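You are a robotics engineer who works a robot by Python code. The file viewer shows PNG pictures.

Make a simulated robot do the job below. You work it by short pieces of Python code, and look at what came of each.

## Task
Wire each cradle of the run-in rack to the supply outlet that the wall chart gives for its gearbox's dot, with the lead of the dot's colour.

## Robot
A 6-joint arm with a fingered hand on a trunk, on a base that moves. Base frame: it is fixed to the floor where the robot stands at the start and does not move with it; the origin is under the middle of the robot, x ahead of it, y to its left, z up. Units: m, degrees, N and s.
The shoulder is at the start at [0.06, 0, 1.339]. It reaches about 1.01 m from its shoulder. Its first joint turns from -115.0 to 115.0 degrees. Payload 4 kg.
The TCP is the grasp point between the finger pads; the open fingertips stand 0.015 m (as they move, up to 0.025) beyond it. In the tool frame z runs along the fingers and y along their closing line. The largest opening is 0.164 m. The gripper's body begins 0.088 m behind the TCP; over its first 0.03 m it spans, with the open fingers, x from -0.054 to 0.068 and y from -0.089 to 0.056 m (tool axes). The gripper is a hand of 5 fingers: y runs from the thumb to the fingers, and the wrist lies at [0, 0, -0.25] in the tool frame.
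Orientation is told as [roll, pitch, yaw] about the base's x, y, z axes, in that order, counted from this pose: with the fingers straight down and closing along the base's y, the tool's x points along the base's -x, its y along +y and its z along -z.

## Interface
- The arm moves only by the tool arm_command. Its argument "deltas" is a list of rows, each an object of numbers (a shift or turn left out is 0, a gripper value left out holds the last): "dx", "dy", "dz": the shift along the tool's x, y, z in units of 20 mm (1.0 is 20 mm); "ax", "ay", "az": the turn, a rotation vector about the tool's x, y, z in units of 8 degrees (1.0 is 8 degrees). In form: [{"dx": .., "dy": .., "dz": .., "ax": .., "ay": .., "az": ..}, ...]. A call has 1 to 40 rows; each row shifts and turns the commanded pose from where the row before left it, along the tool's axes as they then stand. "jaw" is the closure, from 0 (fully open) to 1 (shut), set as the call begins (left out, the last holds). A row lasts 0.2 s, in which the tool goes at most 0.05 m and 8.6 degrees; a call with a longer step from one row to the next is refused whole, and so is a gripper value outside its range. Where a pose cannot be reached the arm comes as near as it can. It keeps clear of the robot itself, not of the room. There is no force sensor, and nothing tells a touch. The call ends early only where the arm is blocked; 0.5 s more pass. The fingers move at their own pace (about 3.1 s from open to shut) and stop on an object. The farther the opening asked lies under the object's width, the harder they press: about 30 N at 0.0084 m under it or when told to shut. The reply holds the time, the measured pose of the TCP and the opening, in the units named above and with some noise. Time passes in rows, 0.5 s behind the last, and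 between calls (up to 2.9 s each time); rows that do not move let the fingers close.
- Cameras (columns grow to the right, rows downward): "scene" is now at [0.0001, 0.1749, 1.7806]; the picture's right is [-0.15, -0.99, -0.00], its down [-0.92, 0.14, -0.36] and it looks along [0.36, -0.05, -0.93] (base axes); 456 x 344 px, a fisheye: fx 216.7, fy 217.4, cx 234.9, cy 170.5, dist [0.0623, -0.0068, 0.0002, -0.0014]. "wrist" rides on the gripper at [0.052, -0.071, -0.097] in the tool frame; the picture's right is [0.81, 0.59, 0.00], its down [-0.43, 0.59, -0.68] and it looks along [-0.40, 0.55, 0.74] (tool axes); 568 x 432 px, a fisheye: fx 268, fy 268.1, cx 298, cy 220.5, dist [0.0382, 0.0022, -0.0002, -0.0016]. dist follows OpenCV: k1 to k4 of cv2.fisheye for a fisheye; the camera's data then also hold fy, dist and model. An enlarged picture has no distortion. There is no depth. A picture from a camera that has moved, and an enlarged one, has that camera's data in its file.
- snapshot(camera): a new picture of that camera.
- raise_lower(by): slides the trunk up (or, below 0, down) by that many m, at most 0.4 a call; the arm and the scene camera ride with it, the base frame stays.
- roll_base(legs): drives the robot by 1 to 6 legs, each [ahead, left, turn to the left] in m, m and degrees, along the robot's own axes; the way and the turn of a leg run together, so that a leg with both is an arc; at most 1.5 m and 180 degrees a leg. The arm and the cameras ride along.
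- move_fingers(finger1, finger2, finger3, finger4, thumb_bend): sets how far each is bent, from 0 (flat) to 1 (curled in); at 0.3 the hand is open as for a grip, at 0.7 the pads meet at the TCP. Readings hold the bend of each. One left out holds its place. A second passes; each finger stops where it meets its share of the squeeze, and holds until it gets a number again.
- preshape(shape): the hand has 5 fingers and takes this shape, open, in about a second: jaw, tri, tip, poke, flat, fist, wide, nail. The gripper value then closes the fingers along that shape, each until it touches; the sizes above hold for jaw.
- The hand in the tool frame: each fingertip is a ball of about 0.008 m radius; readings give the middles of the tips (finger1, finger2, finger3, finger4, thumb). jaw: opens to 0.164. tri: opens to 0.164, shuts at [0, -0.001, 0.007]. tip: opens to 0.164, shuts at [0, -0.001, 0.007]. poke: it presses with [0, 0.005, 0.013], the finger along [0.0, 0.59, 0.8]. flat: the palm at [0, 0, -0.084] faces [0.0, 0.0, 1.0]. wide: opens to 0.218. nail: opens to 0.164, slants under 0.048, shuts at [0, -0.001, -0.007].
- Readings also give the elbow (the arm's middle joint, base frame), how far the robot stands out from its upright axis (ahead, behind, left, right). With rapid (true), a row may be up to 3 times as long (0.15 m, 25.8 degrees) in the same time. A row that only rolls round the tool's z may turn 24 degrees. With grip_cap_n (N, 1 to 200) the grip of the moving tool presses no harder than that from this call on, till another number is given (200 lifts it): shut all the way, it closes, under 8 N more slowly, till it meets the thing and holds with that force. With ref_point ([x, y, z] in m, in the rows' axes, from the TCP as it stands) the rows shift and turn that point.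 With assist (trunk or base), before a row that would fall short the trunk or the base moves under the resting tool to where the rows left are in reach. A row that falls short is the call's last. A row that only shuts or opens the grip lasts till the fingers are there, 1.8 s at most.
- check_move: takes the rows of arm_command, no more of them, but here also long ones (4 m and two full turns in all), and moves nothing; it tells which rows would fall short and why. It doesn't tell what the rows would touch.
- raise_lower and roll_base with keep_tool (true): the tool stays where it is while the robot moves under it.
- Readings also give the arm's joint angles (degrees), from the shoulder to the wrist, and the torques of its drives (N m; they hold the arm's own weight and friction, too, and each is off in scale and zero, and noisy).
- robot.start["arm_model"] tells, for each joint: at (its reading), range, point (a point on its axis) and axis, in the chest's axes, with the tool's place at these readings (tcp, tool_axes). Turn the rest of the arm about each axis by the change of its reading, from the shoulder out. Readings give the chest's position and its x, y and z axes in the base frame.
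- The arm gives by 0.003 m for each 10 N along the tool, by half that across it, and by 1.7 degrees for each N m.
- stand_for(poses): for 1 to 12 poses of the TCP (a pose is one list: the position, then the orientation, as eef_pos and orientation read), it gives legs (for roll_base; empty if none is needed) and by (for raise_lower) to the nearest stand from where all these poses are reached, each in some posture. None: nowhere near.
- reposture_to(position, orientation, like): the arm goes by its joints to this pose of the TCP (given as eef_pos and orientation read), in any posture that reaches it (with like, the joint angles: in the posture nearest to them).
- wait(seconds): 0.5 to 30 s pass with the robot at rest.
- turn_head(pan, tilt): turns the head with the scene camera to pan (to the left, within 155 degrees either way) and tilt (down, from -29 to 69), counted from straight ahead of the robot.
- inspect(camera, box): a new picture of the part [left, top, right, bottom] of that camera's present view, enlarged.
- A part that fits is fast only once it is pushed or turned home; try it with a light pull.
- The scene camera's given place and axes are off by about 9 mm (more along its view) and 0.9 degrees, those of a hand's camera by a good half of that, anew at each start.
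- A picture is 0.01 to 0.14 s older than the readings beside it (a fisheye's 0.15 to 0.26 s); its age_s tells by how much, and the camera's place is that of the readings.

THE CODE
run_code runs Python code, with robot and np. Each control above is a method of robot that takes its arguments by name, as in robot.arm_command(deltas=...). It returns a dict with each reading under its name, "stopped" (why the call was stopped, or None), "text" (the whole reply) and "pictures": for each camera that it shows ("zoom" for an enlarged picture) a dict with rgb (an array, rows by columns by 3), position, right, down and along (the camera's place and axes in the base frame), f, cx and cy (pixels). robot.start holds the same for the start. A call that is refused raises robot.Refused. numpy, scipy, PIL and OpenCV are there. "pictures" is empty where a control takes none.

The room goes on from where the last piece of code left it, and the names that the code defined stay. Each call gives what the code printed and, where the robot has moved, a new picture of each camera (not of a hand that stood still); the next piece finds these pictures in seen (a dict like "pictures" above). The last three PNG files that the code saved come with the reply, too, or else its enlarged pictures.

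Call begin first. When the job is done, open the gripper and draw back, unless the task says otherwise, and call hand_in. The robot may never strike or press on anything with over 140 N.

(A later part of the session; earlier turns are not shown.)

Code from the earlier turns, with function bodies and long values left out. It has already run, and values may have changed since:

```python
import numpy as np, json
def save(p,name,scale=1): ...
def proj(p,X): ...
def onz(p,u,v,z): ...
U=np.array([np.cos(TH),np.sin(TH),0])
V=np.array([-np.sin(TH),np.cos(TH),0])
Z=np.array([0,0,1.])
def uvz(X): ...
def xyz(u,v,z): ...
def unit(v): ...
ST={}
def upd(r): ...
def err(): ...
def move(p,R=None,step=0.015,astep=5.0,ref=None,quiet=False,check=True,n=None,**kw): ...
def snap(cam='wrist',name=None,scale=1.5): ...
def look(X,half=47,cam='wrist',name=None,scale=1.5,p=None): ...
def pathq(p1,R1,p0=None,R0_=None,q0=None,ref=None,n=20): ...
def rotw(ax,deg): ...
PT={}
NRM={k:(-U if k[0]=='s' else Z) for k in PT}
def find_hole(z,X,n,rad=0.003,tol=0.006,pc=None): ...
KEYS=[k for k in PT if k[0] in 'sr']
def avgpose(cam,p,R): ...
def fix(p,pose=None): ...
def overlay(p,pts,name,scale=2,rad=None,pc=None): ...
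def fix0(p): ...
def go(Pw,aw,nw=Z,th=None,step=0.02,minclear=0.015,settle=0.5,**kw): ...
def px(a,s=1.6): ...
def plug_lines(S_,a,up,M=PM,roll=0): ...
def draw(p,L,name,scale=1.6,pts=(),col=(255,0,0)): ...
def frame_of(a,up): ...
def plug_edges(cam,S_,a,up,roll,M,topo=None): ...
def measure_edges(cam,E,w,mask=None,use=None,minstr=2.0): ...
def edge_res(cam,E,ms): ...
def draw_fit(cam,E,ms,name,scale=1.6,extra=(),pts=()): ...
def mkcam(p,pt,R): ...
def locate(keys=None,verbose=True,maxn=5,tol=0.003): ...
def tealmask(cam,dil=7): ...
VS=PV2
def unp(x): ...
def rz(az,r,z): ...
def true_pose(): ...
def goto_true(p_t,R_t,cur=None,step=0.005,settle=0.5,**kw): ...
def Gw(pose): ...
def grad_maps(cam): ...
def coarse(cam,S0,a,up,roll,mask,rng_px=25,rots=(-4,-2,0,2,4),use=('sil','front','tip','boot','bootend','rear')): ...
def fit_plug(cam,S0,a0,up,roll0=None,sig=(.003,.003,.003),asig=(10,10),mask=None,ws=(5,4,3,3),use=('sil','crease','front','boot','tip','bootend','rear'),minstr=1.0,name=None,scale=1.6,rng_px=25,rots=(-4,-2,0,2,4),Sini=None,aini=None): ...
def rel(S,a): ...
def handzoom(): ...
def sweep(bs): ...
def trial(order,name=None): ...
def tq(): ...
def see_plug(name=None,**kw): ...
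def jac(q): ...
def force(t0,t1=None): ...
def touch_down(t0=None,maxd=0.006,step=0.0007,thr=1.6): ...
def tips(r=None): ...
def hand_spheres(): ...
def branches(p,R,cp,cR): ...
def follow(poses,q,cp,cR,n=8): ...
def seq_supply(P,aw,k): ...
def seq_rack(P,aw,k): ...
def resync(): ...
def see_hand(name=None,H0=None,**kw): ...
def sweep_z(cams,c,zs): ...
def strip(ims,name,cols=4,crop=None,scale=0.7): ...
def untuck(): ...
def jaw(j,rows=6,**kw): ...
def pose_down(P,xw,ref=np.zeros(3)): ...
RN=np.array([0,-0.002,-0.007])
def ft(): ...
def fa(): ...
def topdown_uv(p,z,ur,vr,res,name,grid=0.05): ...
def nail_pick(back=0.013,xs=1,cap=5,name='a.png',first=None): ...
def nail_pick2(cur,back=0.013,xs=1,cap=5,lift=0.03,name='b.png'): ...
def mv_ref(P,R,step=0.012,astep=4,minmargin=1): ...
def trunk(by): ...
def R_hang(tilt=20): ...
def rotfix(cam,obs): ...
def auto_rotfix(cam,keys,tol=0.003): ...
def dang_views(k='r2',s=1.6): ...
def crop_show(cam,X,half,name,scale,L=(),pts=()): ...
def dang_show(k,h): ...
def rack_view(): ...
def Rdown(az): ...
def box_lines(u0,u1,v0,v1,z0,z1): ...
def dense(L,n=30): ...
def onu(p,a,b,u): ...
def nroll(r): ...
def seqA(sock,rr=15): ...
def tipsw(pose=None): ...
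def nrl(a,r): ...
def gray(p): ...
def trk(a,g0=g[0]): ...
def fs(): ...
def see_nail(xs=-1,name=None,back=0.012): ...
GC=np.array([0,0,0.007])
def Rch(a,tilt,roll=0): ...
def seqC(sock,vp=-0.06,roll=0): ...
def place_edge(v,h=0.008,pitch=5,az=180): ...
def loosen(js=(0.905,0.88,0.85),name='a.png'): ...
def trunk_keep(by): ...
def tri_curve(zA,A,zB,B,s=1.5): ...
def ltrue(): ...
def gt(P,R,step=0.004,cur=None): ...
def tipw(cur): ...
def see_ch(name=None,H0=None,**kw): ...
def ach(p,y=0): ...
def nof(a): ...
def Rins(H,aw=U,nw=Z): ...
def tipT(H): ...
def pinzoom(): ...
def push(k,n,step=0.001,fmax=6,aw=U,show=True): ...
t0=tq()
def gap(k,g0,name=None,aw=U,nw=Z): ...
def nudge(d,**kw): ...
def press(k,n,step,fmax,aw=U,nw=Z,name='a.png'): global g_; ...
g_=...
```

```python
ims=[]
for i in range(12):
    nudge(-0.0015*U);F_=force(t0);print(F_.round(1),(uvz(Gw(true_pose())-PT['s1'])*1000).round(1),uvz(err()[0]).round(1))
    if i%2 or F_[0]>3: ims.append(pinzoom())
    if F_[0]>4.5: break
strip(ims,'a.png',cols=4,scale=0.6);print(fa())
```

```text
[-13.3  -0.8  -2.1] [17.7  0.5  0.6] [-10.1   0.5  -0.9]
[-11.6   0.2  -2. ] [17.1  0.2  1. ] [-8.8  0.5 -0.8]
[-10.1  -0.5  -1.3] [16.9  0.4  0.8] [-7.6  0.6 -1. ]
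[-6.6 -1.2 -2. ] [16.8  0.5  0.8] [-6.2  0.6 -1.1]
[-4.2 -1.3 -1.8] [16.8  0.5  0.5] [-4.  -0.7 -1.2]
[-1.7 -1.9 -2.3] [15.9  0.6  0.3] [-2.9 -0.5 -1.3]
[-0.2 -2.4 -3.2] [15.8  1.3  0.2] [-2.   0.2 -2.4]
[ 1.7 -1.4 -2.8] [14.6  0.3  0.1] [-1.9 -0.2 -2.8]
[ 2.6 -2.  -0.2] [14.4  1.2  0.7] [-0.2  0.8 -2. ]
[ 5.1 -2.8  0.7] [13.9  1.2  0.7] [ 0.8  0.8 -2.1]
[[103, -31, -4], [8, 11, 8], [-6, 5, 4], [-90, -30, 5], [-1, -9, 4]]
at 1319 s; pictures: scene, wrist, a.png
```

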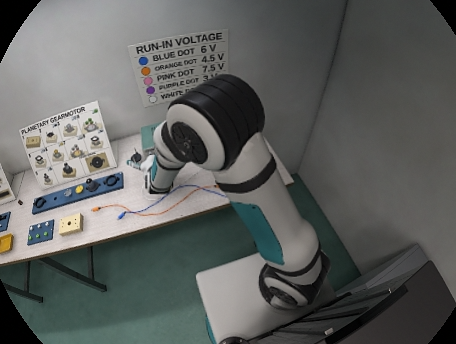

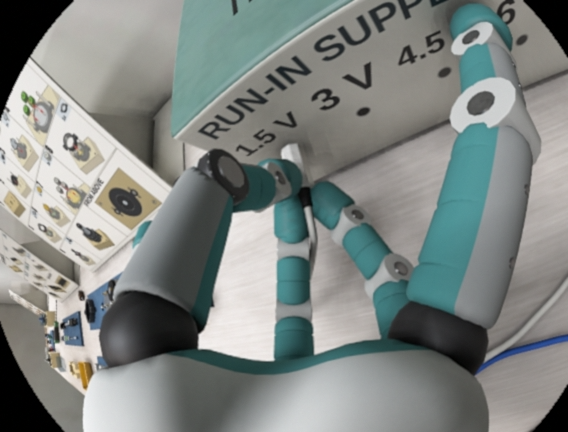

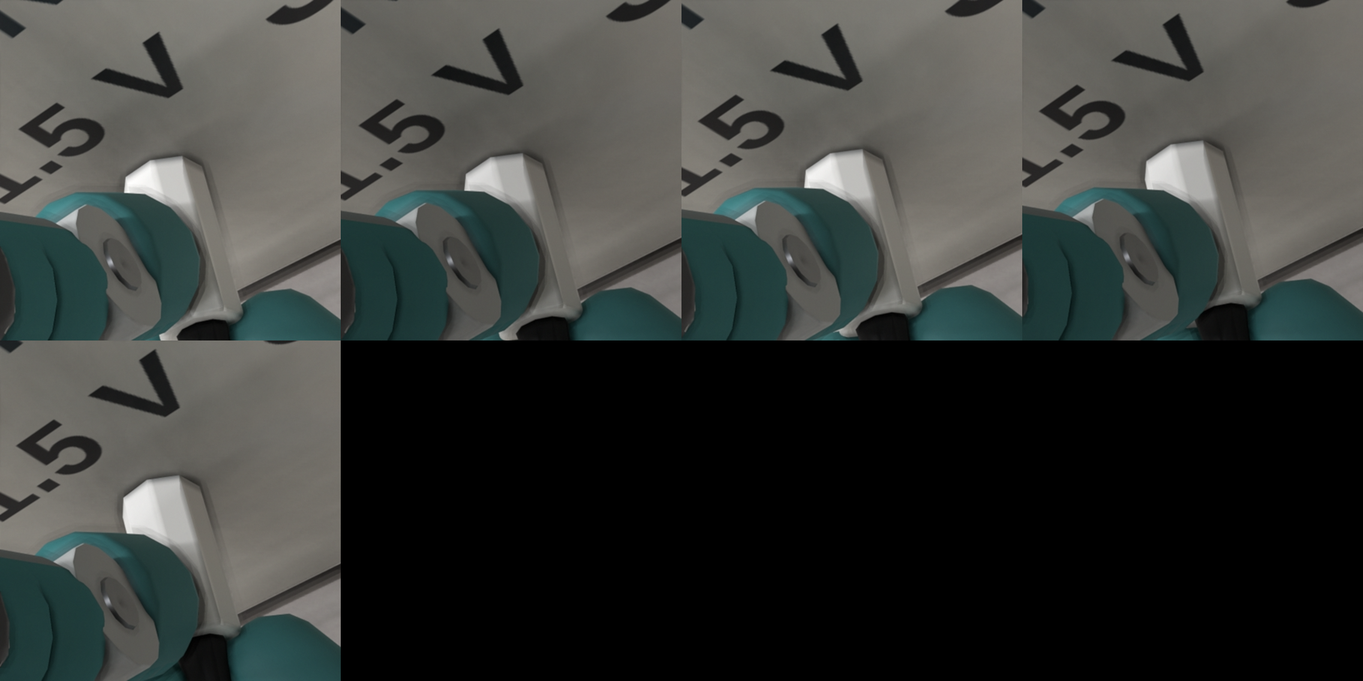

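```python
jaw(0.7,6,grip_cap_n=200);resync();G=GC.copy()
move(ST['cp_']-0.02*U+0.005*Z,step=0.004,quiet=True)
move(ST['cp_']-0.02*U+0.03*Z,step=0.008);upd(robot.wait(seconds=1))
pA=fix(snap());save(pA,'a.png',1.6)
zA=mkcam(look(PT['s1']-0.01*U,40,p=pA),*pA['tool']);save(zA,'b.png',1.5)
```

```text
G [0.7203 0.0045 0.8896] err mm [ 1.  -0.6 -0.9] deg [ 0.02 -0.08 -0.12] q [ -36.6   19.2    0.   127.4 -132.1   31.4  -23.5]
at 1325 s; pictures: scene, wrist, a.png, b.png
```

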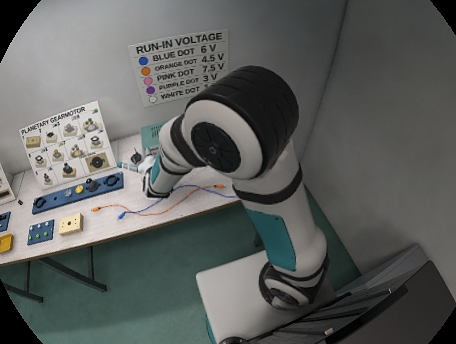

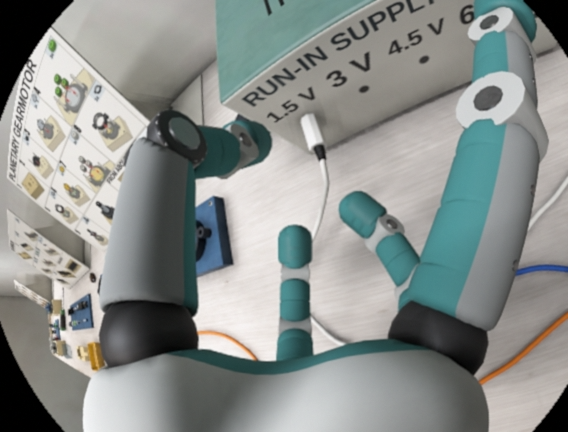

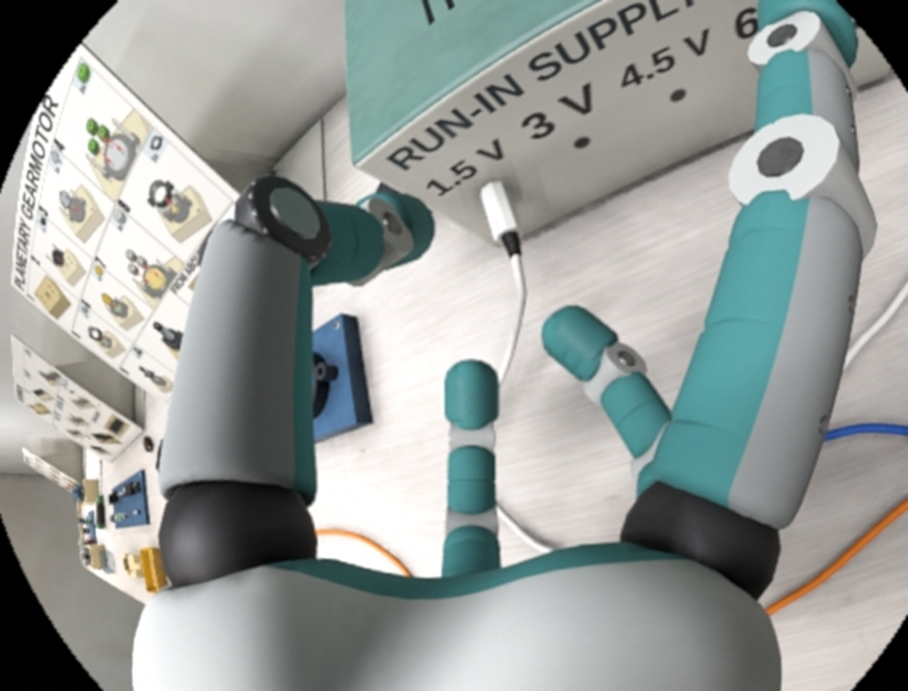

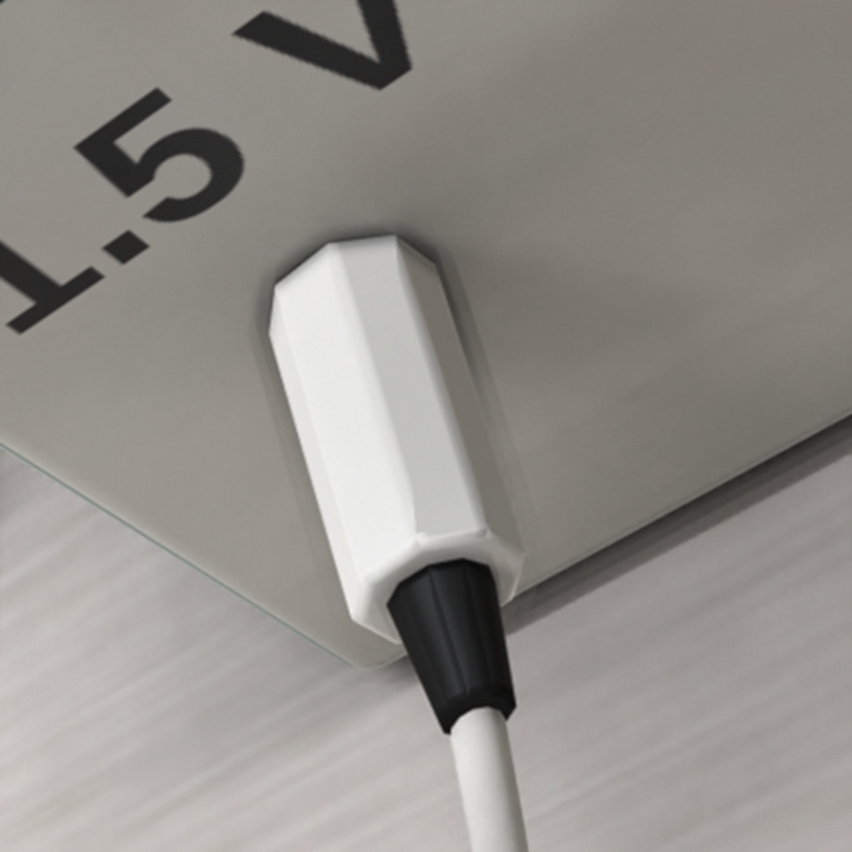

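```python
PT0={k:v.copy() for k,v in PT.items()};NRM0={k:v.copy() for k,v in NRM.items()}
bias=xyz(-0.00025,-0.001,0.0002)
def measure_supply(poses,keys,bias=bias):
    obs={k:[] for k in keys}
    for P,R in poses:
        mv_ref(P,R,step=0.012);upd(robot.wait(seconds=0.5));p=snap();pt,Rt=avgpose(p,ST['p'],ST['R']);pt=pt+bias;pc=mkcam(p,pt,Rt)
        for k in keys:
            c=proj(pc,PT[k])
            if not(30<c[0]<540 and 30<c[1]<330): continue
            z=mkcam(look(PT[k],30,p=pc),pt,Rt);f=find_hole(z,PT[k],NRM[k],rad=0.0032,tol=0.007)
            if f is not None: obs[k].append(onz(z,f[0][0],f[0][1],PT0[k][2]))
    for k in keys: print(k,[(uvz(x-PT0[k])*1000).round(1)[:2].tolist() for x in obs[k]])
    return obs
R30=Rch(U,35)
obs=measure_supply([(xyz(0.72,-0.06,0.915),R30),(xyz(0.715,-0.11,0.92),R30),(xyz(0.70,-0.14,0.91),R30)],['s2','s3','s4','s5'])
```

```text
G [ 0.7207 -0.0595  0.9138] err mm [ 0.7  0.5 -1.2] deg [-0.26 -0.12 -0.3 ] q [ -32.8   12.8    0.   129.1 -113.4   28.9  -43.6]
G [ 0.7143 -0.1107  0.9197] err mm [-0.7 -0.6 -0.3] deg [-0.26 -0.12 -0.3 ] q [ -26.7    8.2    0.   134.3 -122.5   25.9  -38.7]
G [ 0.6992 -0.1397  0.9106] err mm [-0.8  0.3  0.6] deg [-0.26 -0.12 -0.3 ] q [ -23.4    6.3    0.   138.8 -132.1   25.9  -31.1]
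s2 [[4.2, -0.1], [4.9, 0.3]]
s3 [[3.7, 0.0], [4.4, 0.3]]
s4 [[3.2, 0.0], [4.0, 0.2], [3.0, 0.7]]
s5 [[2.7, -0.0], [3.5, 0.0], [2.6, 0.7]]
at 1331 s; pictures: scene, wrist, 2199_zoom.png, 2200_zoom.png, 2201_zoom.png
```

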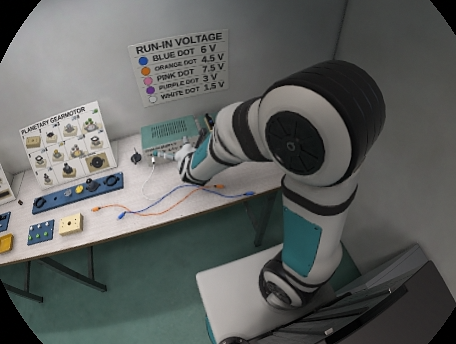

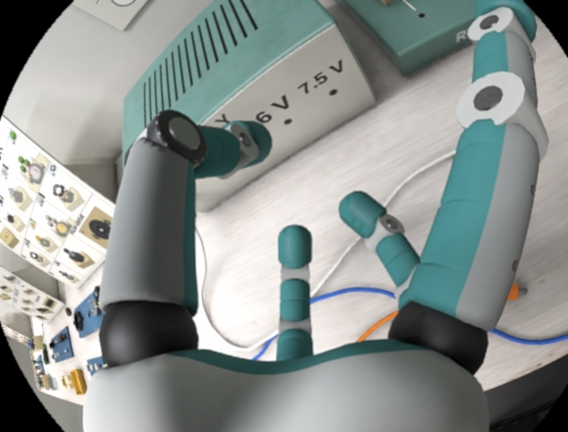

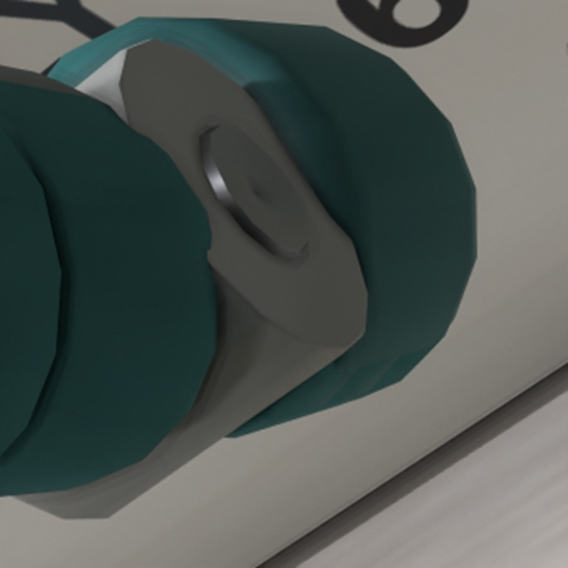

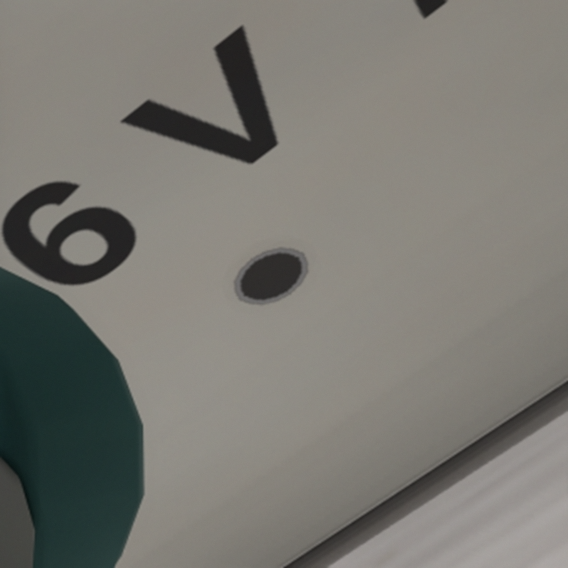

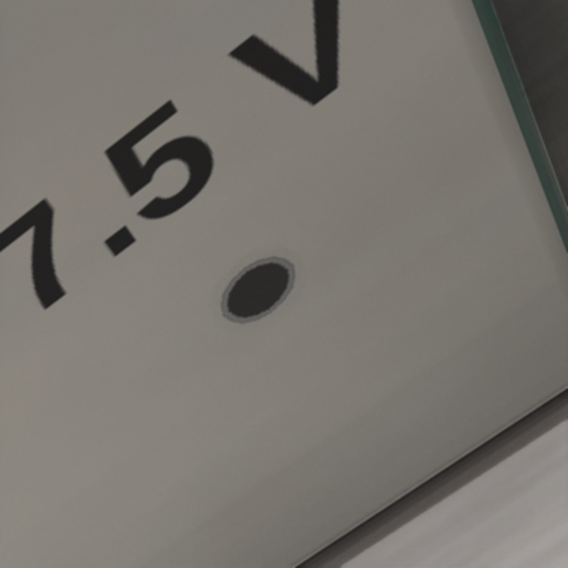

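```python
for k,du in zip(('s1','s2','s3','s4','s5'),(4.9,4.4,3.9,3.4,2.9)): PT[k]=PT0[k]+xyz(du/1000,0.0002,0)
def supply_axes():
    global US,VS
    VS=unit((PT['s1']-PT['s5'])*[1,1,0]);US=np.cross(VS,Z)
    for k in ('s1','s2','s3','s4','s5'): NRM[k]=-US
supply_axes();print(uvz(US))
def UFv(v): return PT['s1']@U+(v-PT['s1']@V)*(VS@U)/(VS@V)
KEYS_all=list(KEYS);KEYS=[k for k in KEYS_all if k!='s1']
locate()
def to_upright(v=-0.075):
    global G
    G=GC.copy();mv_ref(xyz(0.72,v,1.0),Rch(U,45),step=0.015)
    trunk_keep(1.171-ST['cp'][2])
    mv_ref(xyz(0.72,v,1.0),Rdown(180),step=0.015,astep=5)
to_upright()
upd(robot.preshape(shape='nail'));jaw(0.85,14,grip_cap_n=200);G=RN.copy()
mv_ref(xyz(0.62,-0.16,0.98),Rdown(90),step=0.02,astep=7);upd(robot.wait(seconds=0.5))
pc=fix(snap());topdown_uv(pc,0.805,(0.49,0.86),(-0.5,0.1),0.0007,'a.png')
```

```text
[ 1.     -0.0075  0.    ]
locate ['s4', 's5'] corr mm [ 0.28 -1.46  0.04] deg [-0.012  0.002 -0.016] res 0.2
G [ 0.719  -0.0756  1.0004] err mm [-1.  -0.6  0.4] deg [-0.19  0.07 -0.2 ] q [ -29.1    2.3    0.   120.9  -53.9   25.3 -107.6]
trunk 1.168 [array([ 0.4, -1. ,  0.2]), array([-0.2, -0. , -0.3])] [ -29.    18.5    0.   126.4 -106.6   21.   -51.1] [ 0.3079 -0.2006  1.4917]
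G [ 0.721  -0.0746  0.9994] err mm [ 1.   0.4 -0.6] deg [-0.22 -0.03 -0.1 ] q [-20.4  31.8   0.   91.5  -0.1  56.6 -70. ]
G [ 0.6206 -0.1611  0.982 ] err mm [ 0.6 -1.1  2. ] deg [ 0.09 -0.35  0.2 ] q [-14.3  18.9   0.  117.3   0.1  43.3  13.7]
at 1350 s; pictures: scene, wrist, a.png
```

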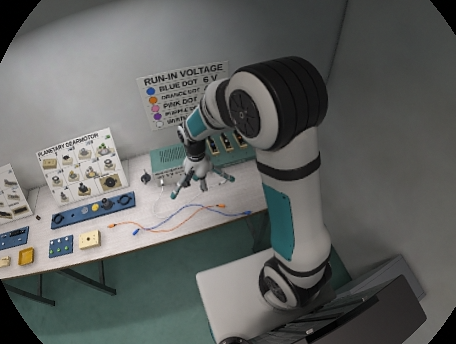

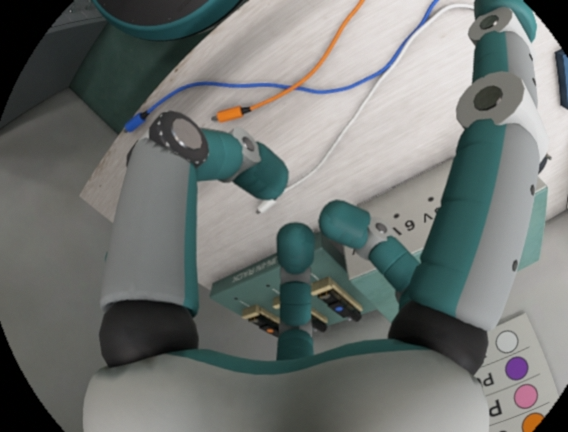

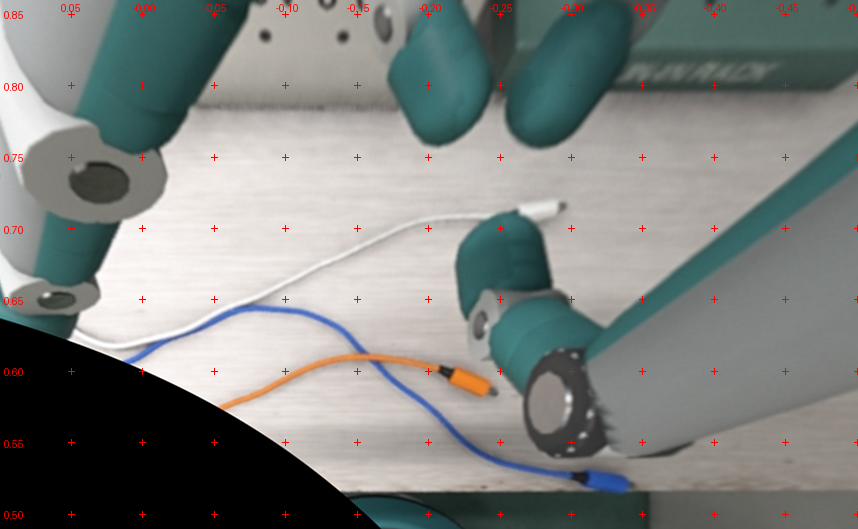

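```python
ZP=0.807;HB=[240,140,360,260]
PL=dict(S=xyz(0.521,-0.338,ZP),a=unit(xyz(-0.15,-1,0)),roll=None)
R=pose_down(0*Z,-PL['a'])[1]
print(pathq(xyz(0.523,-0.325,0.87)-R@G,R))
mv_ref(xyz(0.54,-0.31,0.89),R,step=0.015);upd(robot.wait(seconds=0.5))
pc=fix(snap());z1=mkcam(look(PL['S'],60,p=pc),*pc['tool']);save(z1,'a.png',1.5)
```

```text
{'q': array([  8.3854,  23.1171,   0.    , 136.1877,   0.3268,  20.6582,  -0.5543]), 'margin': np.float64(10.812297875235004), 'j6': np.float64(20.658206209849297), 'jump': np.float64(1.4270123334798708)}
G [ 0.5411 -0.3107  0.8915] err mm [ 1.1 -0.7  1.5] deg [0.05 0.09 0.23] q [  5.8  20.9   0.  134.    0.1  25.    1.9]
at 1354 s; pictures: scene, wrist, a.png
```

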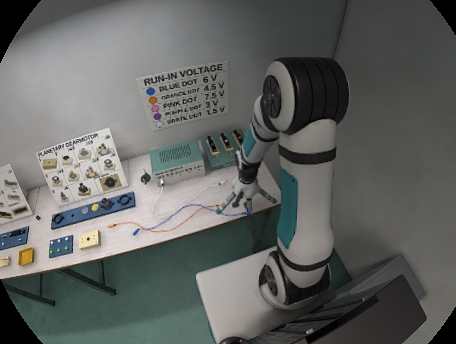

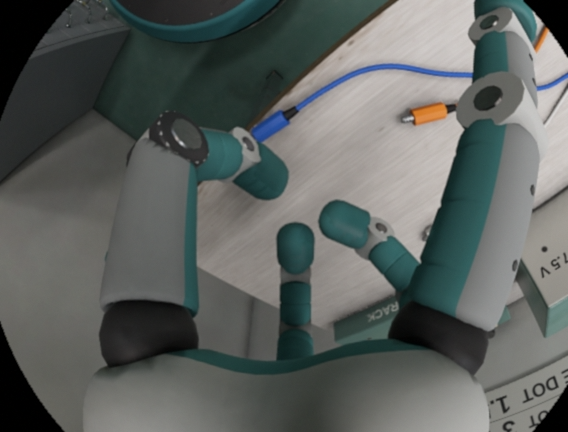

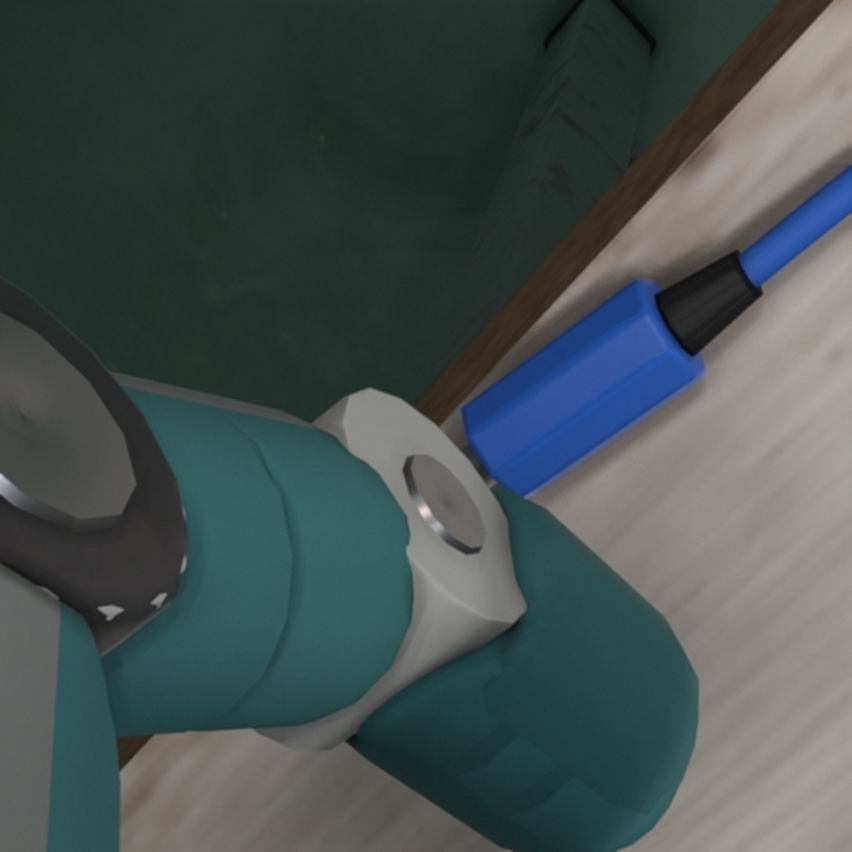

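```python
def setPL(z1,re,be,s=1.5):
    global PL
    Re=onz(z1,*px(re,s),ZP);Be=onz(z1,*px(be,s),ZP);a=unit(Re-Be);PL=dict(S=Re+0.026*a,a=a,roll=None);print(uvz(PL['S']),uvz(a))
setPL(z1,(672,325),(750,272))
cur=see_plug('c.png',asig=(1,12),rots=(-9,-6,-3,0,3,6,9))
p_,R_=pose_down(PL['S']-0.012*PL['a'],-PL['a'],RN);print(pathq(p_,R_))
cur=nail_pick(back=0.012,xs=-1)
```

```text
[ 0.5219 -0.3333  0.807 ] [-0.1847 -0.9828  0.    ]
plug [ 0.5226 -0.333   0.807 ] [-0.1684 -0.9857 -0.0024] score 46.0 80 [-0.54  0.31 -0.48] [-0.1 -0.9]
{'q': array([  7.6339,  34.4626,   0.    , 133.4148,   0.4176,  12.0848,   1.2612]), 'margin': np.float64(12.78260312984699), 'j6': np.float64(12.084788570342194), 'jump': np.float64(0.7094198351490419)}
G [ 0.5243 -0.321   0.8421] err mm [-0.3  0.2  0.1] deg [0.05 0.09 0.6 ] q [  7.6  27.9   0.  135.1  -0.1  17.    1.2]
plug [ 0.522  -0.3328  0.807 ] [-0.1617 -0.9868 -0.0034] score 60.3 81 [-0.26  0.45  0.85] [-0.2 -0.4]
at 1356 s; pictures: scene, wrist, c.png, a.png
```

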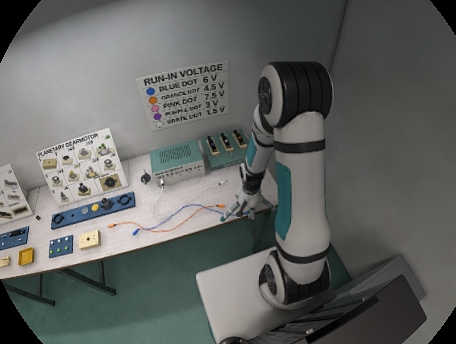

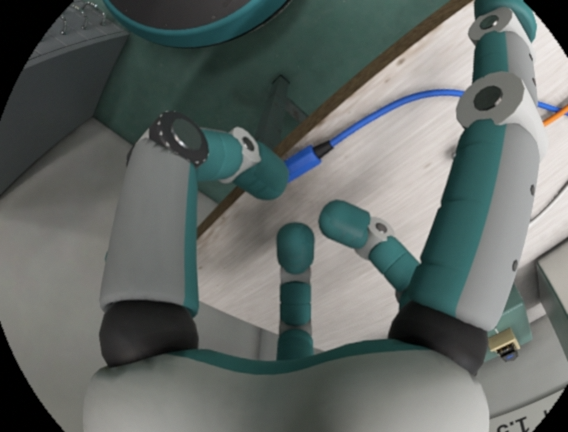

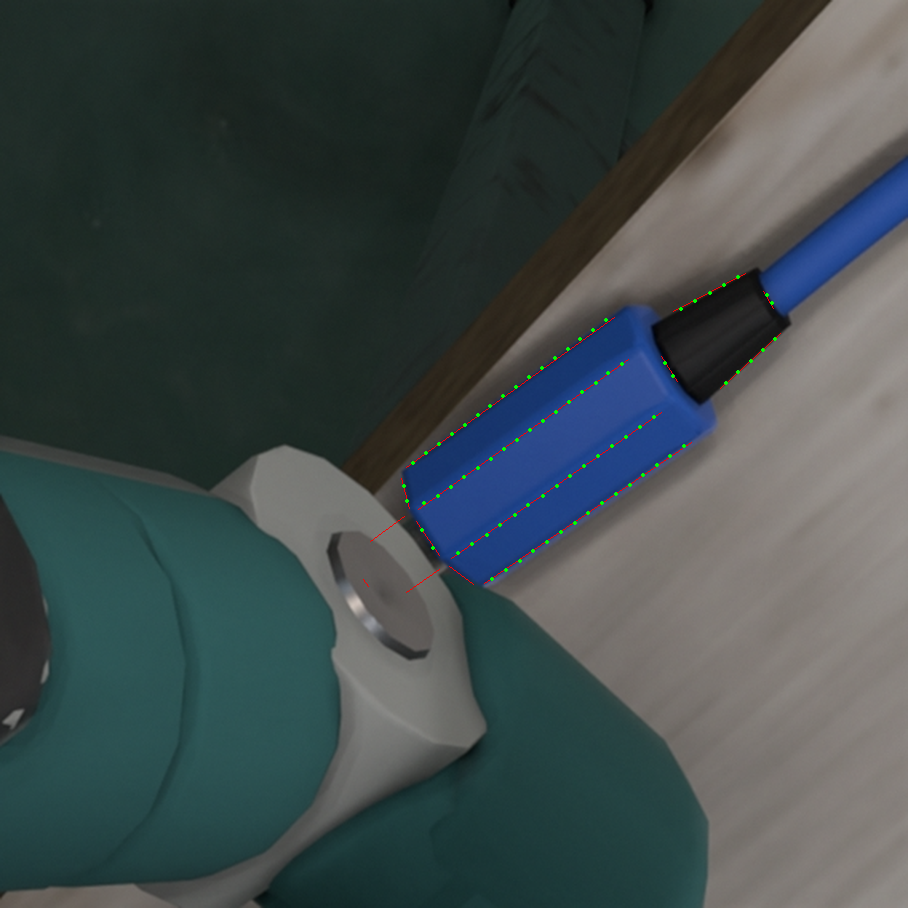

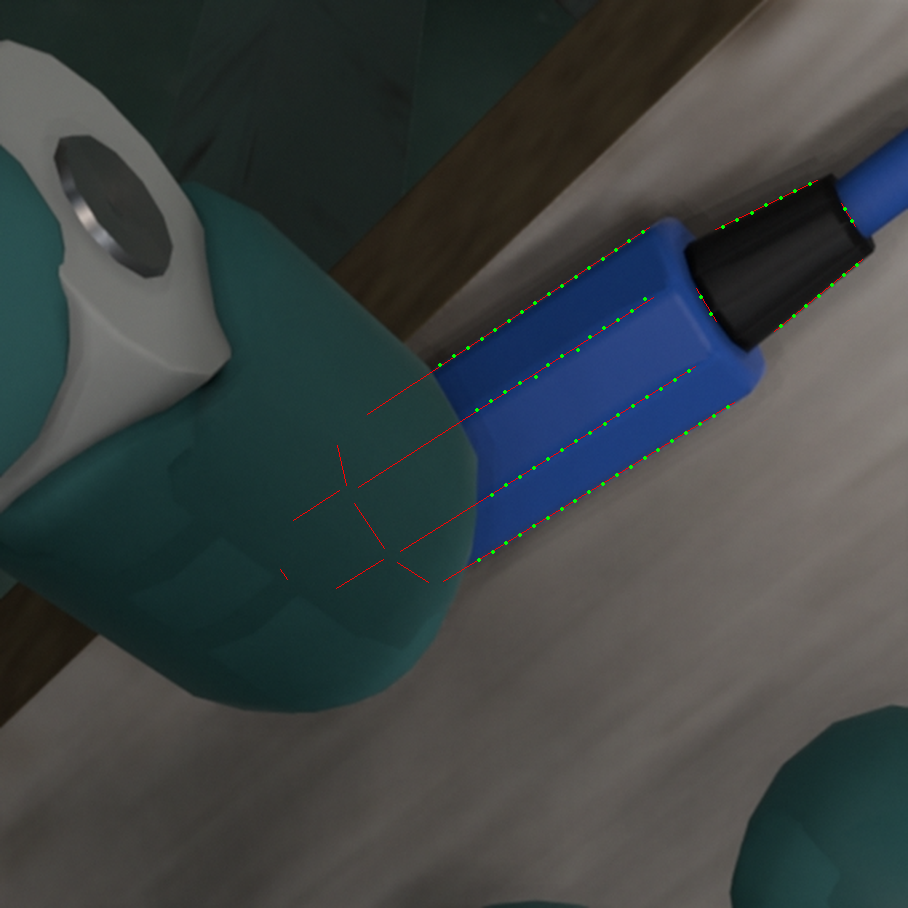

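```python
nail_pick2(cur,back=0.012,xs=-1,lift=0.02);print(fa())
assert 0.009<ST['r']['opening']<0.016
```

```text
plug [ 0.5219 -0.3331  0.807 ] [-0.1535 -0.988  -0.014 ] score 55.0 87 [-0.04  0.57  0.3 ] [-0.8 -0.5]
G [ 0.5245 -0.3211  0.8091] err mm [ 0.2 -1.6 -0.1] deg [ 0.07 -0.47 -0.  ] q [  7.5  33.8   0.  133.8   1.   12.1   0.3]
1.0 cmd z 0.8082 [ 0.5245 -0.3221  0.809 ] [-0.3  0.3  0.1] [-0.17 -0.01 -0.09]
2.0 cmd z 0.8072 [ 0.5244 -0.3221  0.8092] [-0.   0.  -0.5] [-0.31  0.   -0.02]
3.0 cmd z 0.8062 [ 0.5247 -0.3216  0.8074] [0.2 0.7 0.1] [-0.17 -0.09  0.  ]
4.0 cmd z 0.8052 [ 0.5259 -0.3215  0.8067] [ 0.7 -0.1  4.4] [1.96 0.06 0.17]
0.013 [[6.2, 8.5, -8.5], [-7.7, 7.6, -8.5], [0.1, -16.6, -7.8]] [-0.5 -0.1  5.9]
G [ 0.5257 -0.3206  0.8239] err mm [ 1.3 -1.1 -1.3] deg [ 0.09 -0.02  0.1 ] q [  7.5  31.3   0.  134.2   0.8  14.6   0.2]
0.0122 [[6.8, 8.8, -8.4], [-6.5, 8.2, -8.5], [0.3, -16.1, -7.3]]
[[90, -28, 6], [7, 9, -8], [-6, 8, -8], [-90, -30, 5], [0, -16, -7]]
at 1366 s; pictures: scene, wrist, b.png
```

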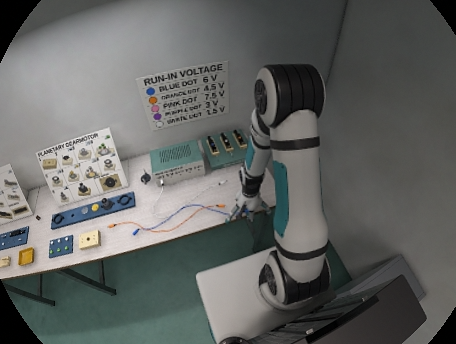

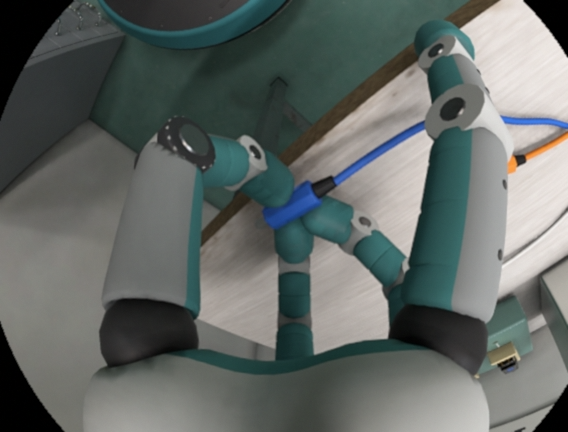

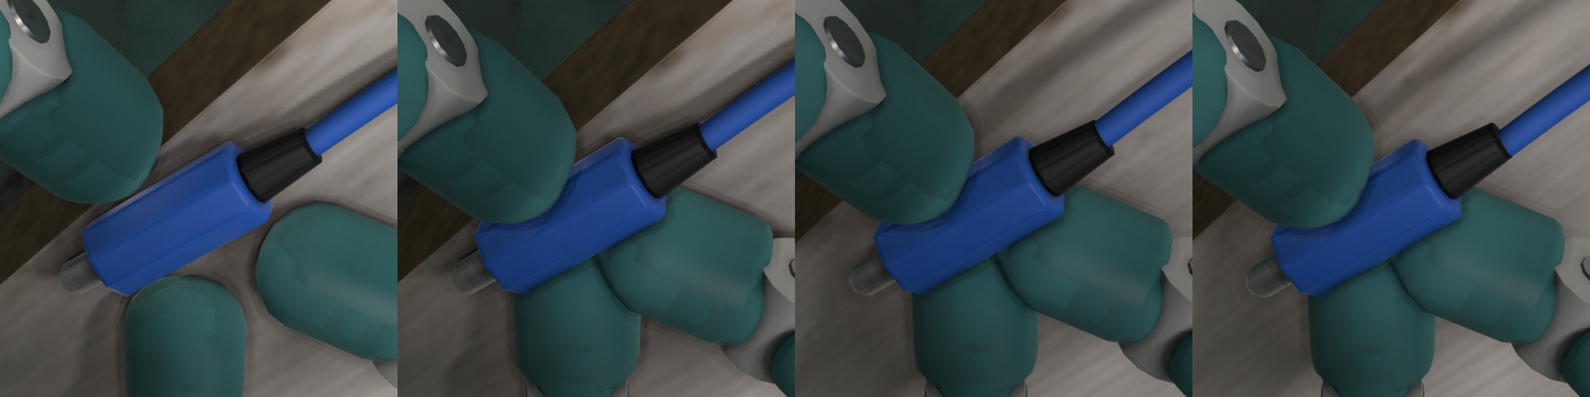

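```python
R=ST['cR_'].copy();R=pose_down(0*Z,rotw(Z,92)@U)[1]
mv_ref(xyz(0.552,-0.325,0.822),R,step=0.006);upd(robot.wait(seconds=0.5));t0=tq()
goto_true(xyz(0.552,-0.325,0.8095)-R@RN,R,step=0.003);print(force(t0).round(1),uvz(Gw(true_pose())))
loosen()
move(ST['cp_']+0.006*Z,step=0.002,quiet=True);move(ST['cp_']+0.06*Z,step=0.012,quiet=True)
R=pose_down(0*Z,rotw(Z,70)@U)[1]
mv_ref(xyz(0.59,-0.22,0.88),R,step=0.015);upd(robot.wait(seconds=0.5))
pc=fix(snap());z1=mkcam(look(xyz(0.59,-0.225,ZP),60,p=pc),*pc['tool']);save(z1,'b.png',1.5)
```

```text
G [ 0.5527 -0.3263  0.8217] err mm [ 0.7 -1.3 -0.3] deg [-0.07  0.13  0.2 ] q [  7.5  33.7   0.  129.4  -0.3  17.   -9.8]
G [ 0.5528 -0.3255  0.8172] err mm [ 1.2 -1.3  7.8] deg [0.22 0.63 0.26] q [  7.5  35.    0.  128.5  -0.1  17.2  -9.9]
[-0.6  0.1 18.8] [ 0.5531 -0.3258  0.8167]
0.0245
G [ 0.5899 -0.2174  0.8802] err mm [-0.   2.6  0.2] deg [-0.05 -0.22  0.3 ] q [ -7.5  27.3   0.  125.    0.2  27.4  26.5]
at 1384 s; pictures: scene, wrist, a.png, b.png
```

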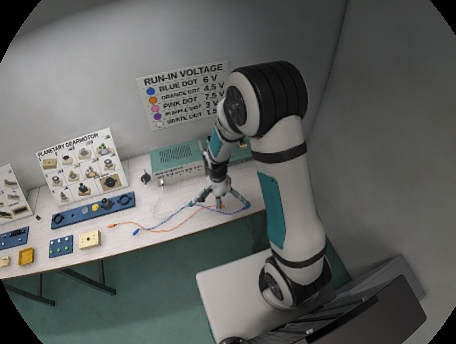

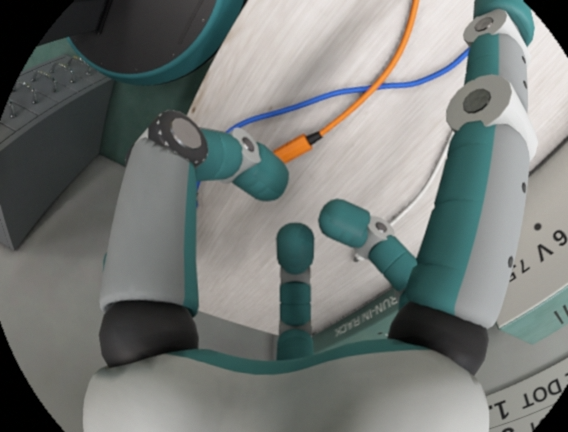

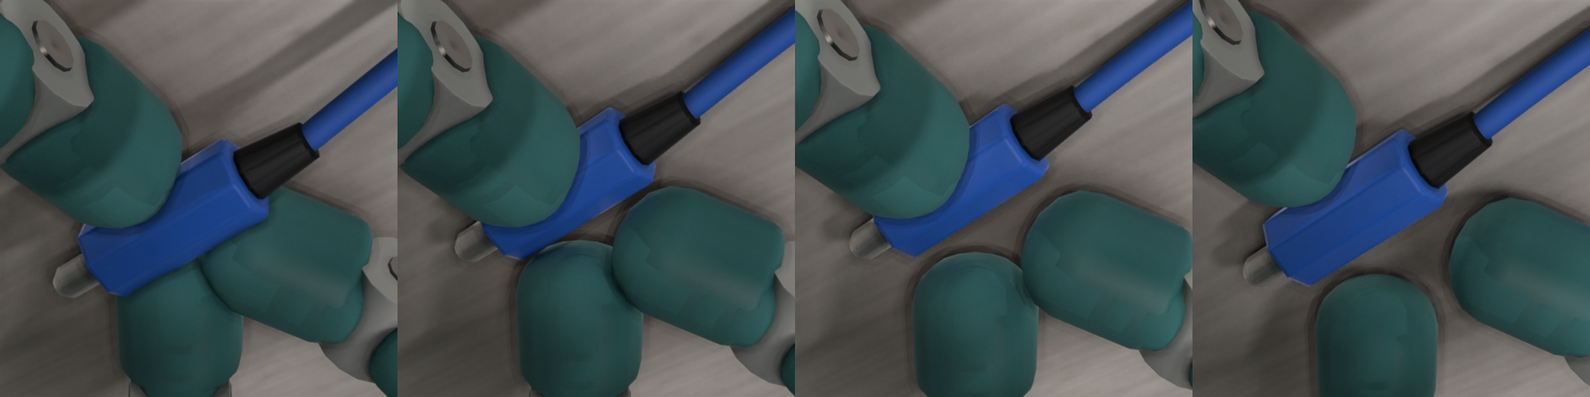

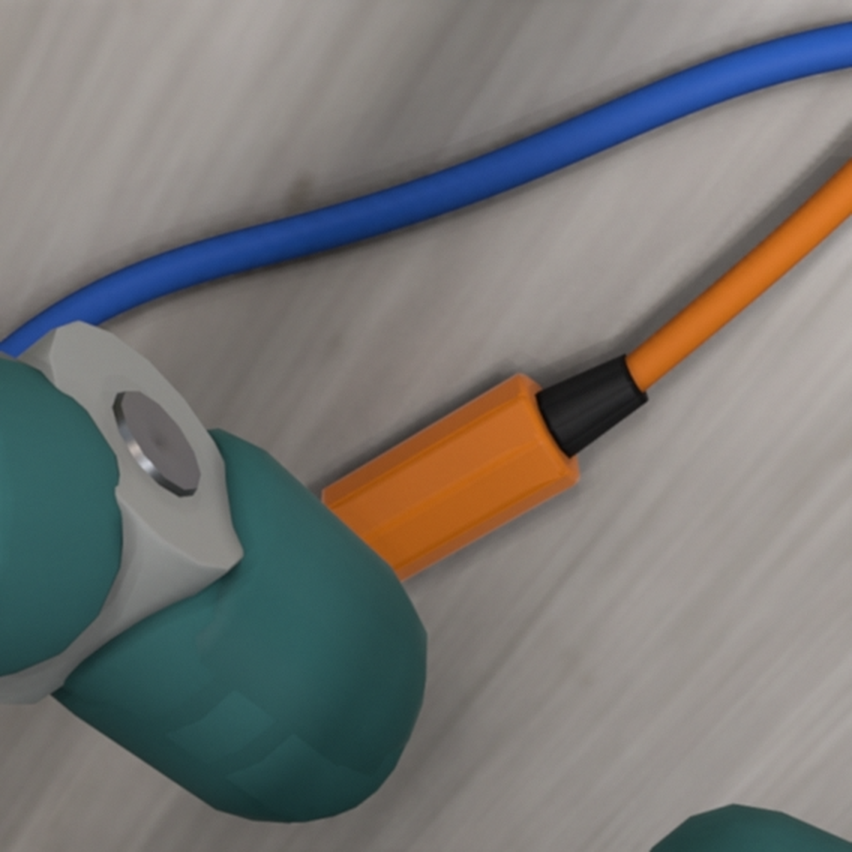

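```python
setPL(z1,(550,428),(638,378))
cur=see_plug('c.png',asig=(1,12),rots=(-9,-6,-3,0,3,6,9))
cur=nail_pick(back=0.011,xs=-1)
nail_pick2(cur,back=0.011,xs=-1,lift=0.03);print(fa())
```

```text
[ 0.588  -0.2385  0.807 ] [-0.4063 -0.9137  0.    ]
plug [ 0.5882 -0.2379  0.807 ] [-0.4005 -0.9163 -0.0033] score 52.8 95 [-0.62  0.22  0.15] [-0.2 -0.4]
G [ 0.5927 -0.2275  0.843 ] err mm [0.1 0.4 1. ] deg [-0.15  0.14  0.31] q [ -6.4  33.2   0.  123.5  -0.1  23.3  29.2]
plug [ 0.5888 -0.238   0.807 ] [-0.3979 -0.9174 -0.0066] score 58.6 81 [-0.56  0.76 -0.24] [-0.4 -0.2]
plug [ 0.5888 -0.2383  0.807 ] [-0.3898 -0.9207 -0.0194] score 62.4 87 [0.04 0.48 0.13] [-1.1 -0.5]
G [ 0.5927 -0.2276  0.8095] err mm [-0.  -0.7 -0.3] deg [-0.06  0.01  0.29] q [ -6.7  38.1   0.  122.3  -0.9  19.4  29.9]
1.0 cmd z 0.8088 [ 0.592  -0.2273  0.8095] [-0.4 -0.1  1.5] [ 0.32 -0.03 -0.12]
2.0 cmd z 0.8078 [ 0.5931 -0.2274  0.8085] [-0.1 -0.3 -0.2] [ 0.13  0.1  -0.01]
3.0 cmd z 0.8068 [ 0.5923 -0.2271  0.8083] [-0.4 -0.1  1.1] [ 0.38  0.07 -0.1 ]
4.0 cmd z 0.8058 [ 0.5921 -0.2271  0.8083] [-1.2 -1.1  6.9] [ 2.27  0.08 -0.34]
0.0113 [[7.0, 11.1, -8.5], [-7.5, 11.1, -7.8], [0.2, -13.5, -7.7]] [-1.1  4.1  9. ]
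G [ 0.5926 -0.2267  0.836 ] err mm [-0.1  0.2  0.2] deg [0.01 0.08 0.19] q [ -6.7  34.1   0.  123.5  -0.7  22.2  29.8]
0.0106 [[7.0, 11.1, -8.5], [-6.8, 10.7, -8.4], [0.2, -13.5, -7.7]]
[[93, -31, 4], [7, 11, -8], [-7, 11, -8], [-89, -28, 6], [0, -14, -8]]
at 1396 s; pictures: scene, wrist, c.png, a.png, b.png
```

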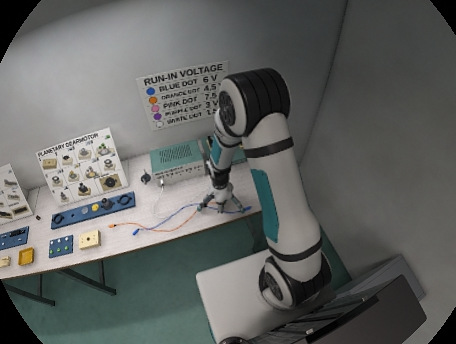

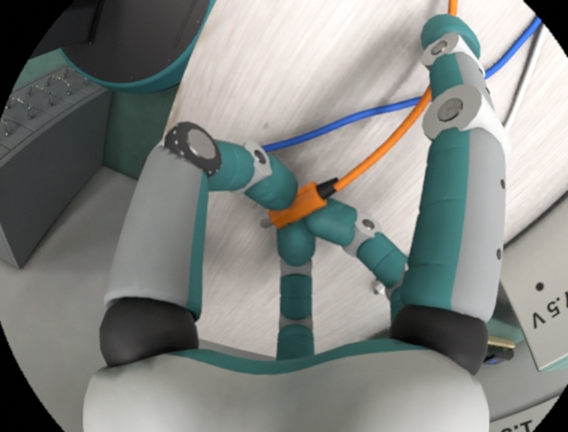

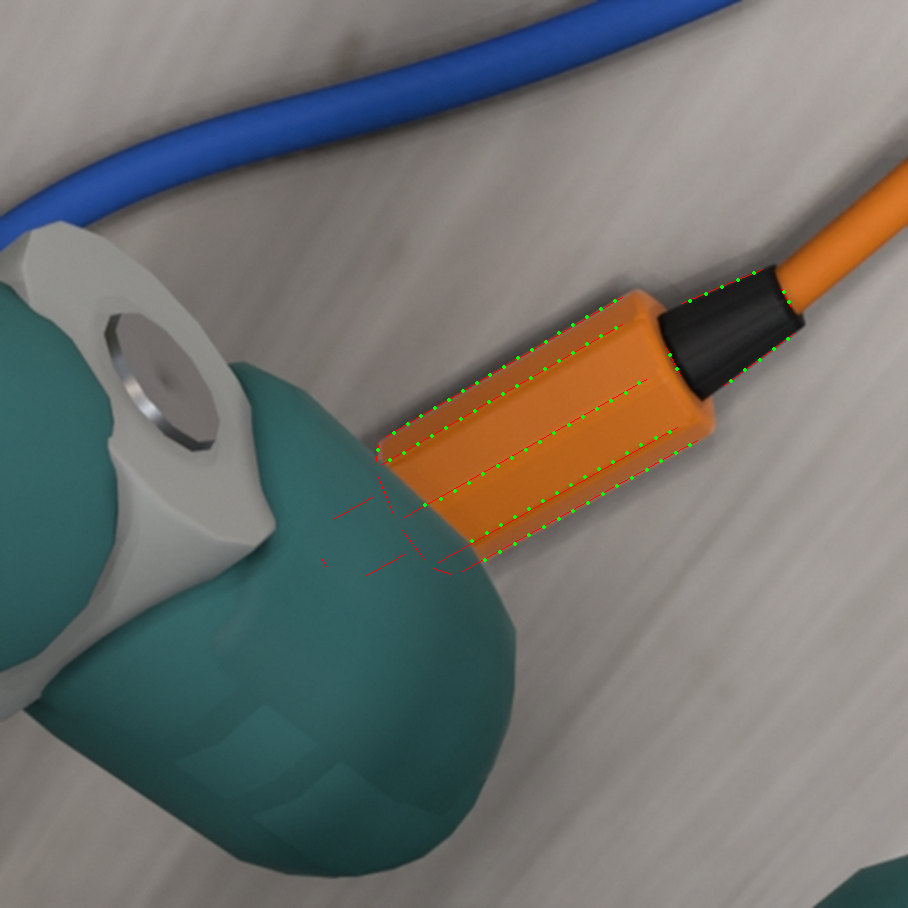

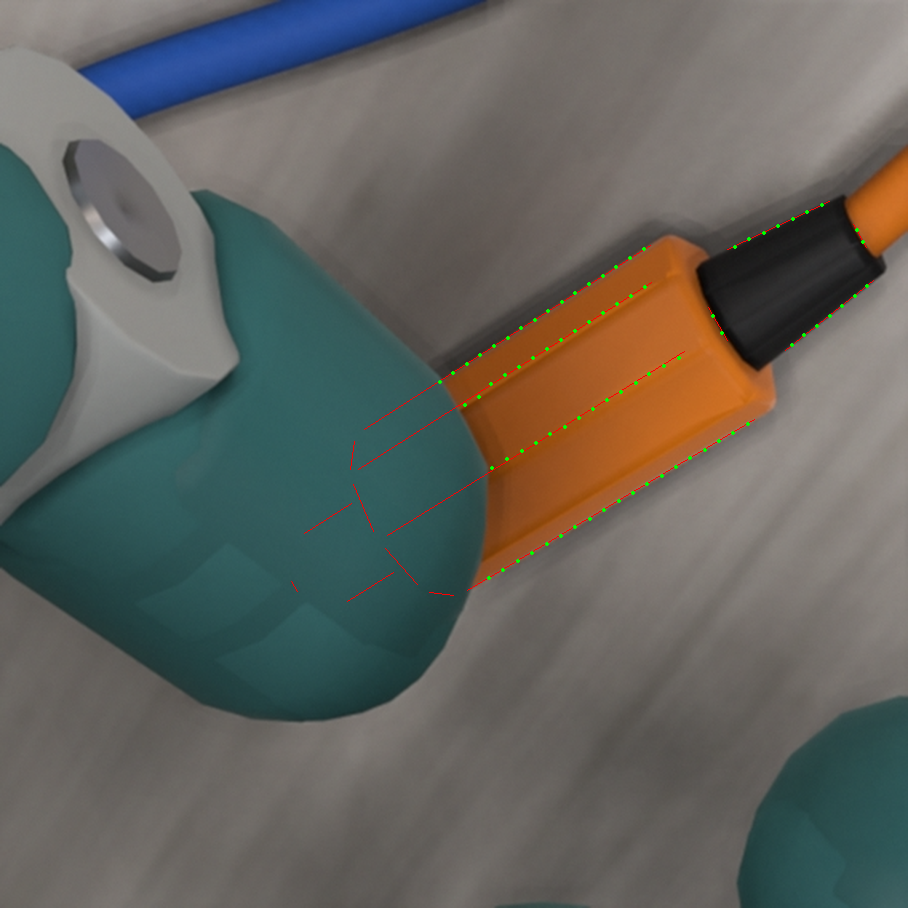

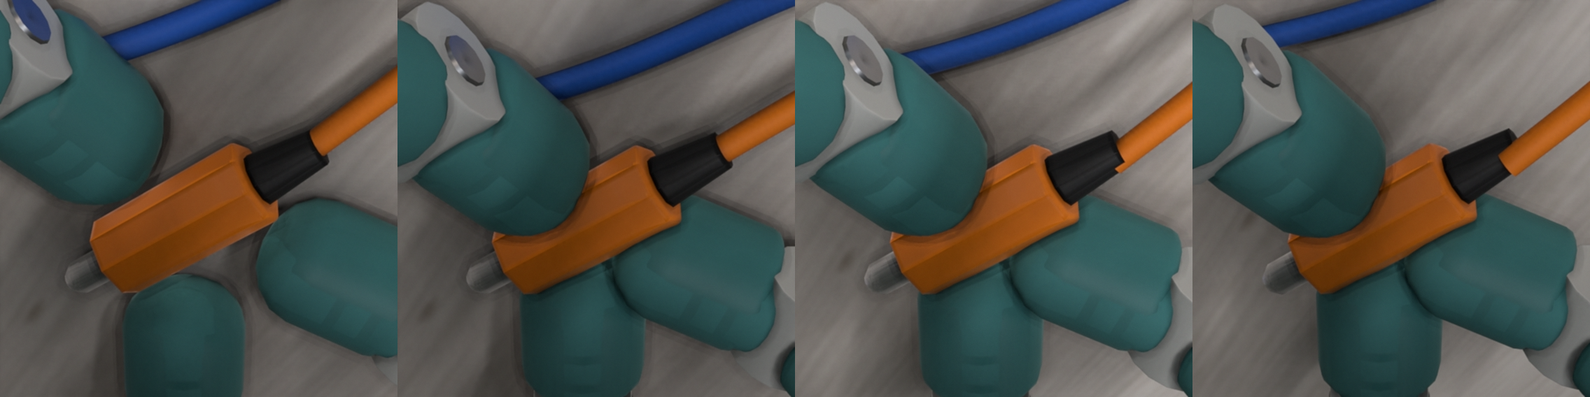

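```python
mv_ref(xyz(0.62,-0.20,0.92),Rdown(90),step=0.012,astep=5)
mv_ref(xyz(0.70,-0.16,0.95),Rdown(150),step=0.012,astep=6)
mv_ref(xyz(0.77,-0.13,0.95),Rdown(180),step=0.012,astep=6)
mv_ref(xyz(0.785,-0.09,0.94),Rdown(180),step=0.008,astep=6);upd(robot.wait(seconds=1))
H=see_nail(name='a.png')
z=robot.inspect(camera='scene',box=[100,140,260,260])['pictures']['zoom'];save(z,'b.png',2)
```

```text
G [ 0.6184 -0.1993  0.9207] err mm [-1.6  0.8  0.7] deg [ 0.09 -0.03  0.3 ] q [ -9.4  25.1   0.  119.5   0.3  35.3   8.5]
G [ 0.6999 -0.1574  0.9488] err mm [-0.1  2.6 -1.2] deg [-0.16 -0.27  0.3 ] q [-12.9  31.8   0.  102.4  -0.3  45.5 -47.5]
G [ 0.7692 -0.1298  0.9491] err mm [-0.7  0.1 -0.9] deg [-0.16 -0.16  0.2 ] q [-14.1  41.5   0.   85.5  -0.2  52.7 -76.3]
G [ 0.7829 -0.0893  0.9404] err mm [-2.   0.7  0.4] deg [-0.16 -0.16  0.2 ] q [-17.4  45.9   0.   79.4  -0.2  54.4 -73. ]
in nail S [-10.6  -1.9  -6.5] a [-1.    -0.004  0.009] score 44.6 76
at 1406 s; pictures: scene, wrist, a.png, b.png
```

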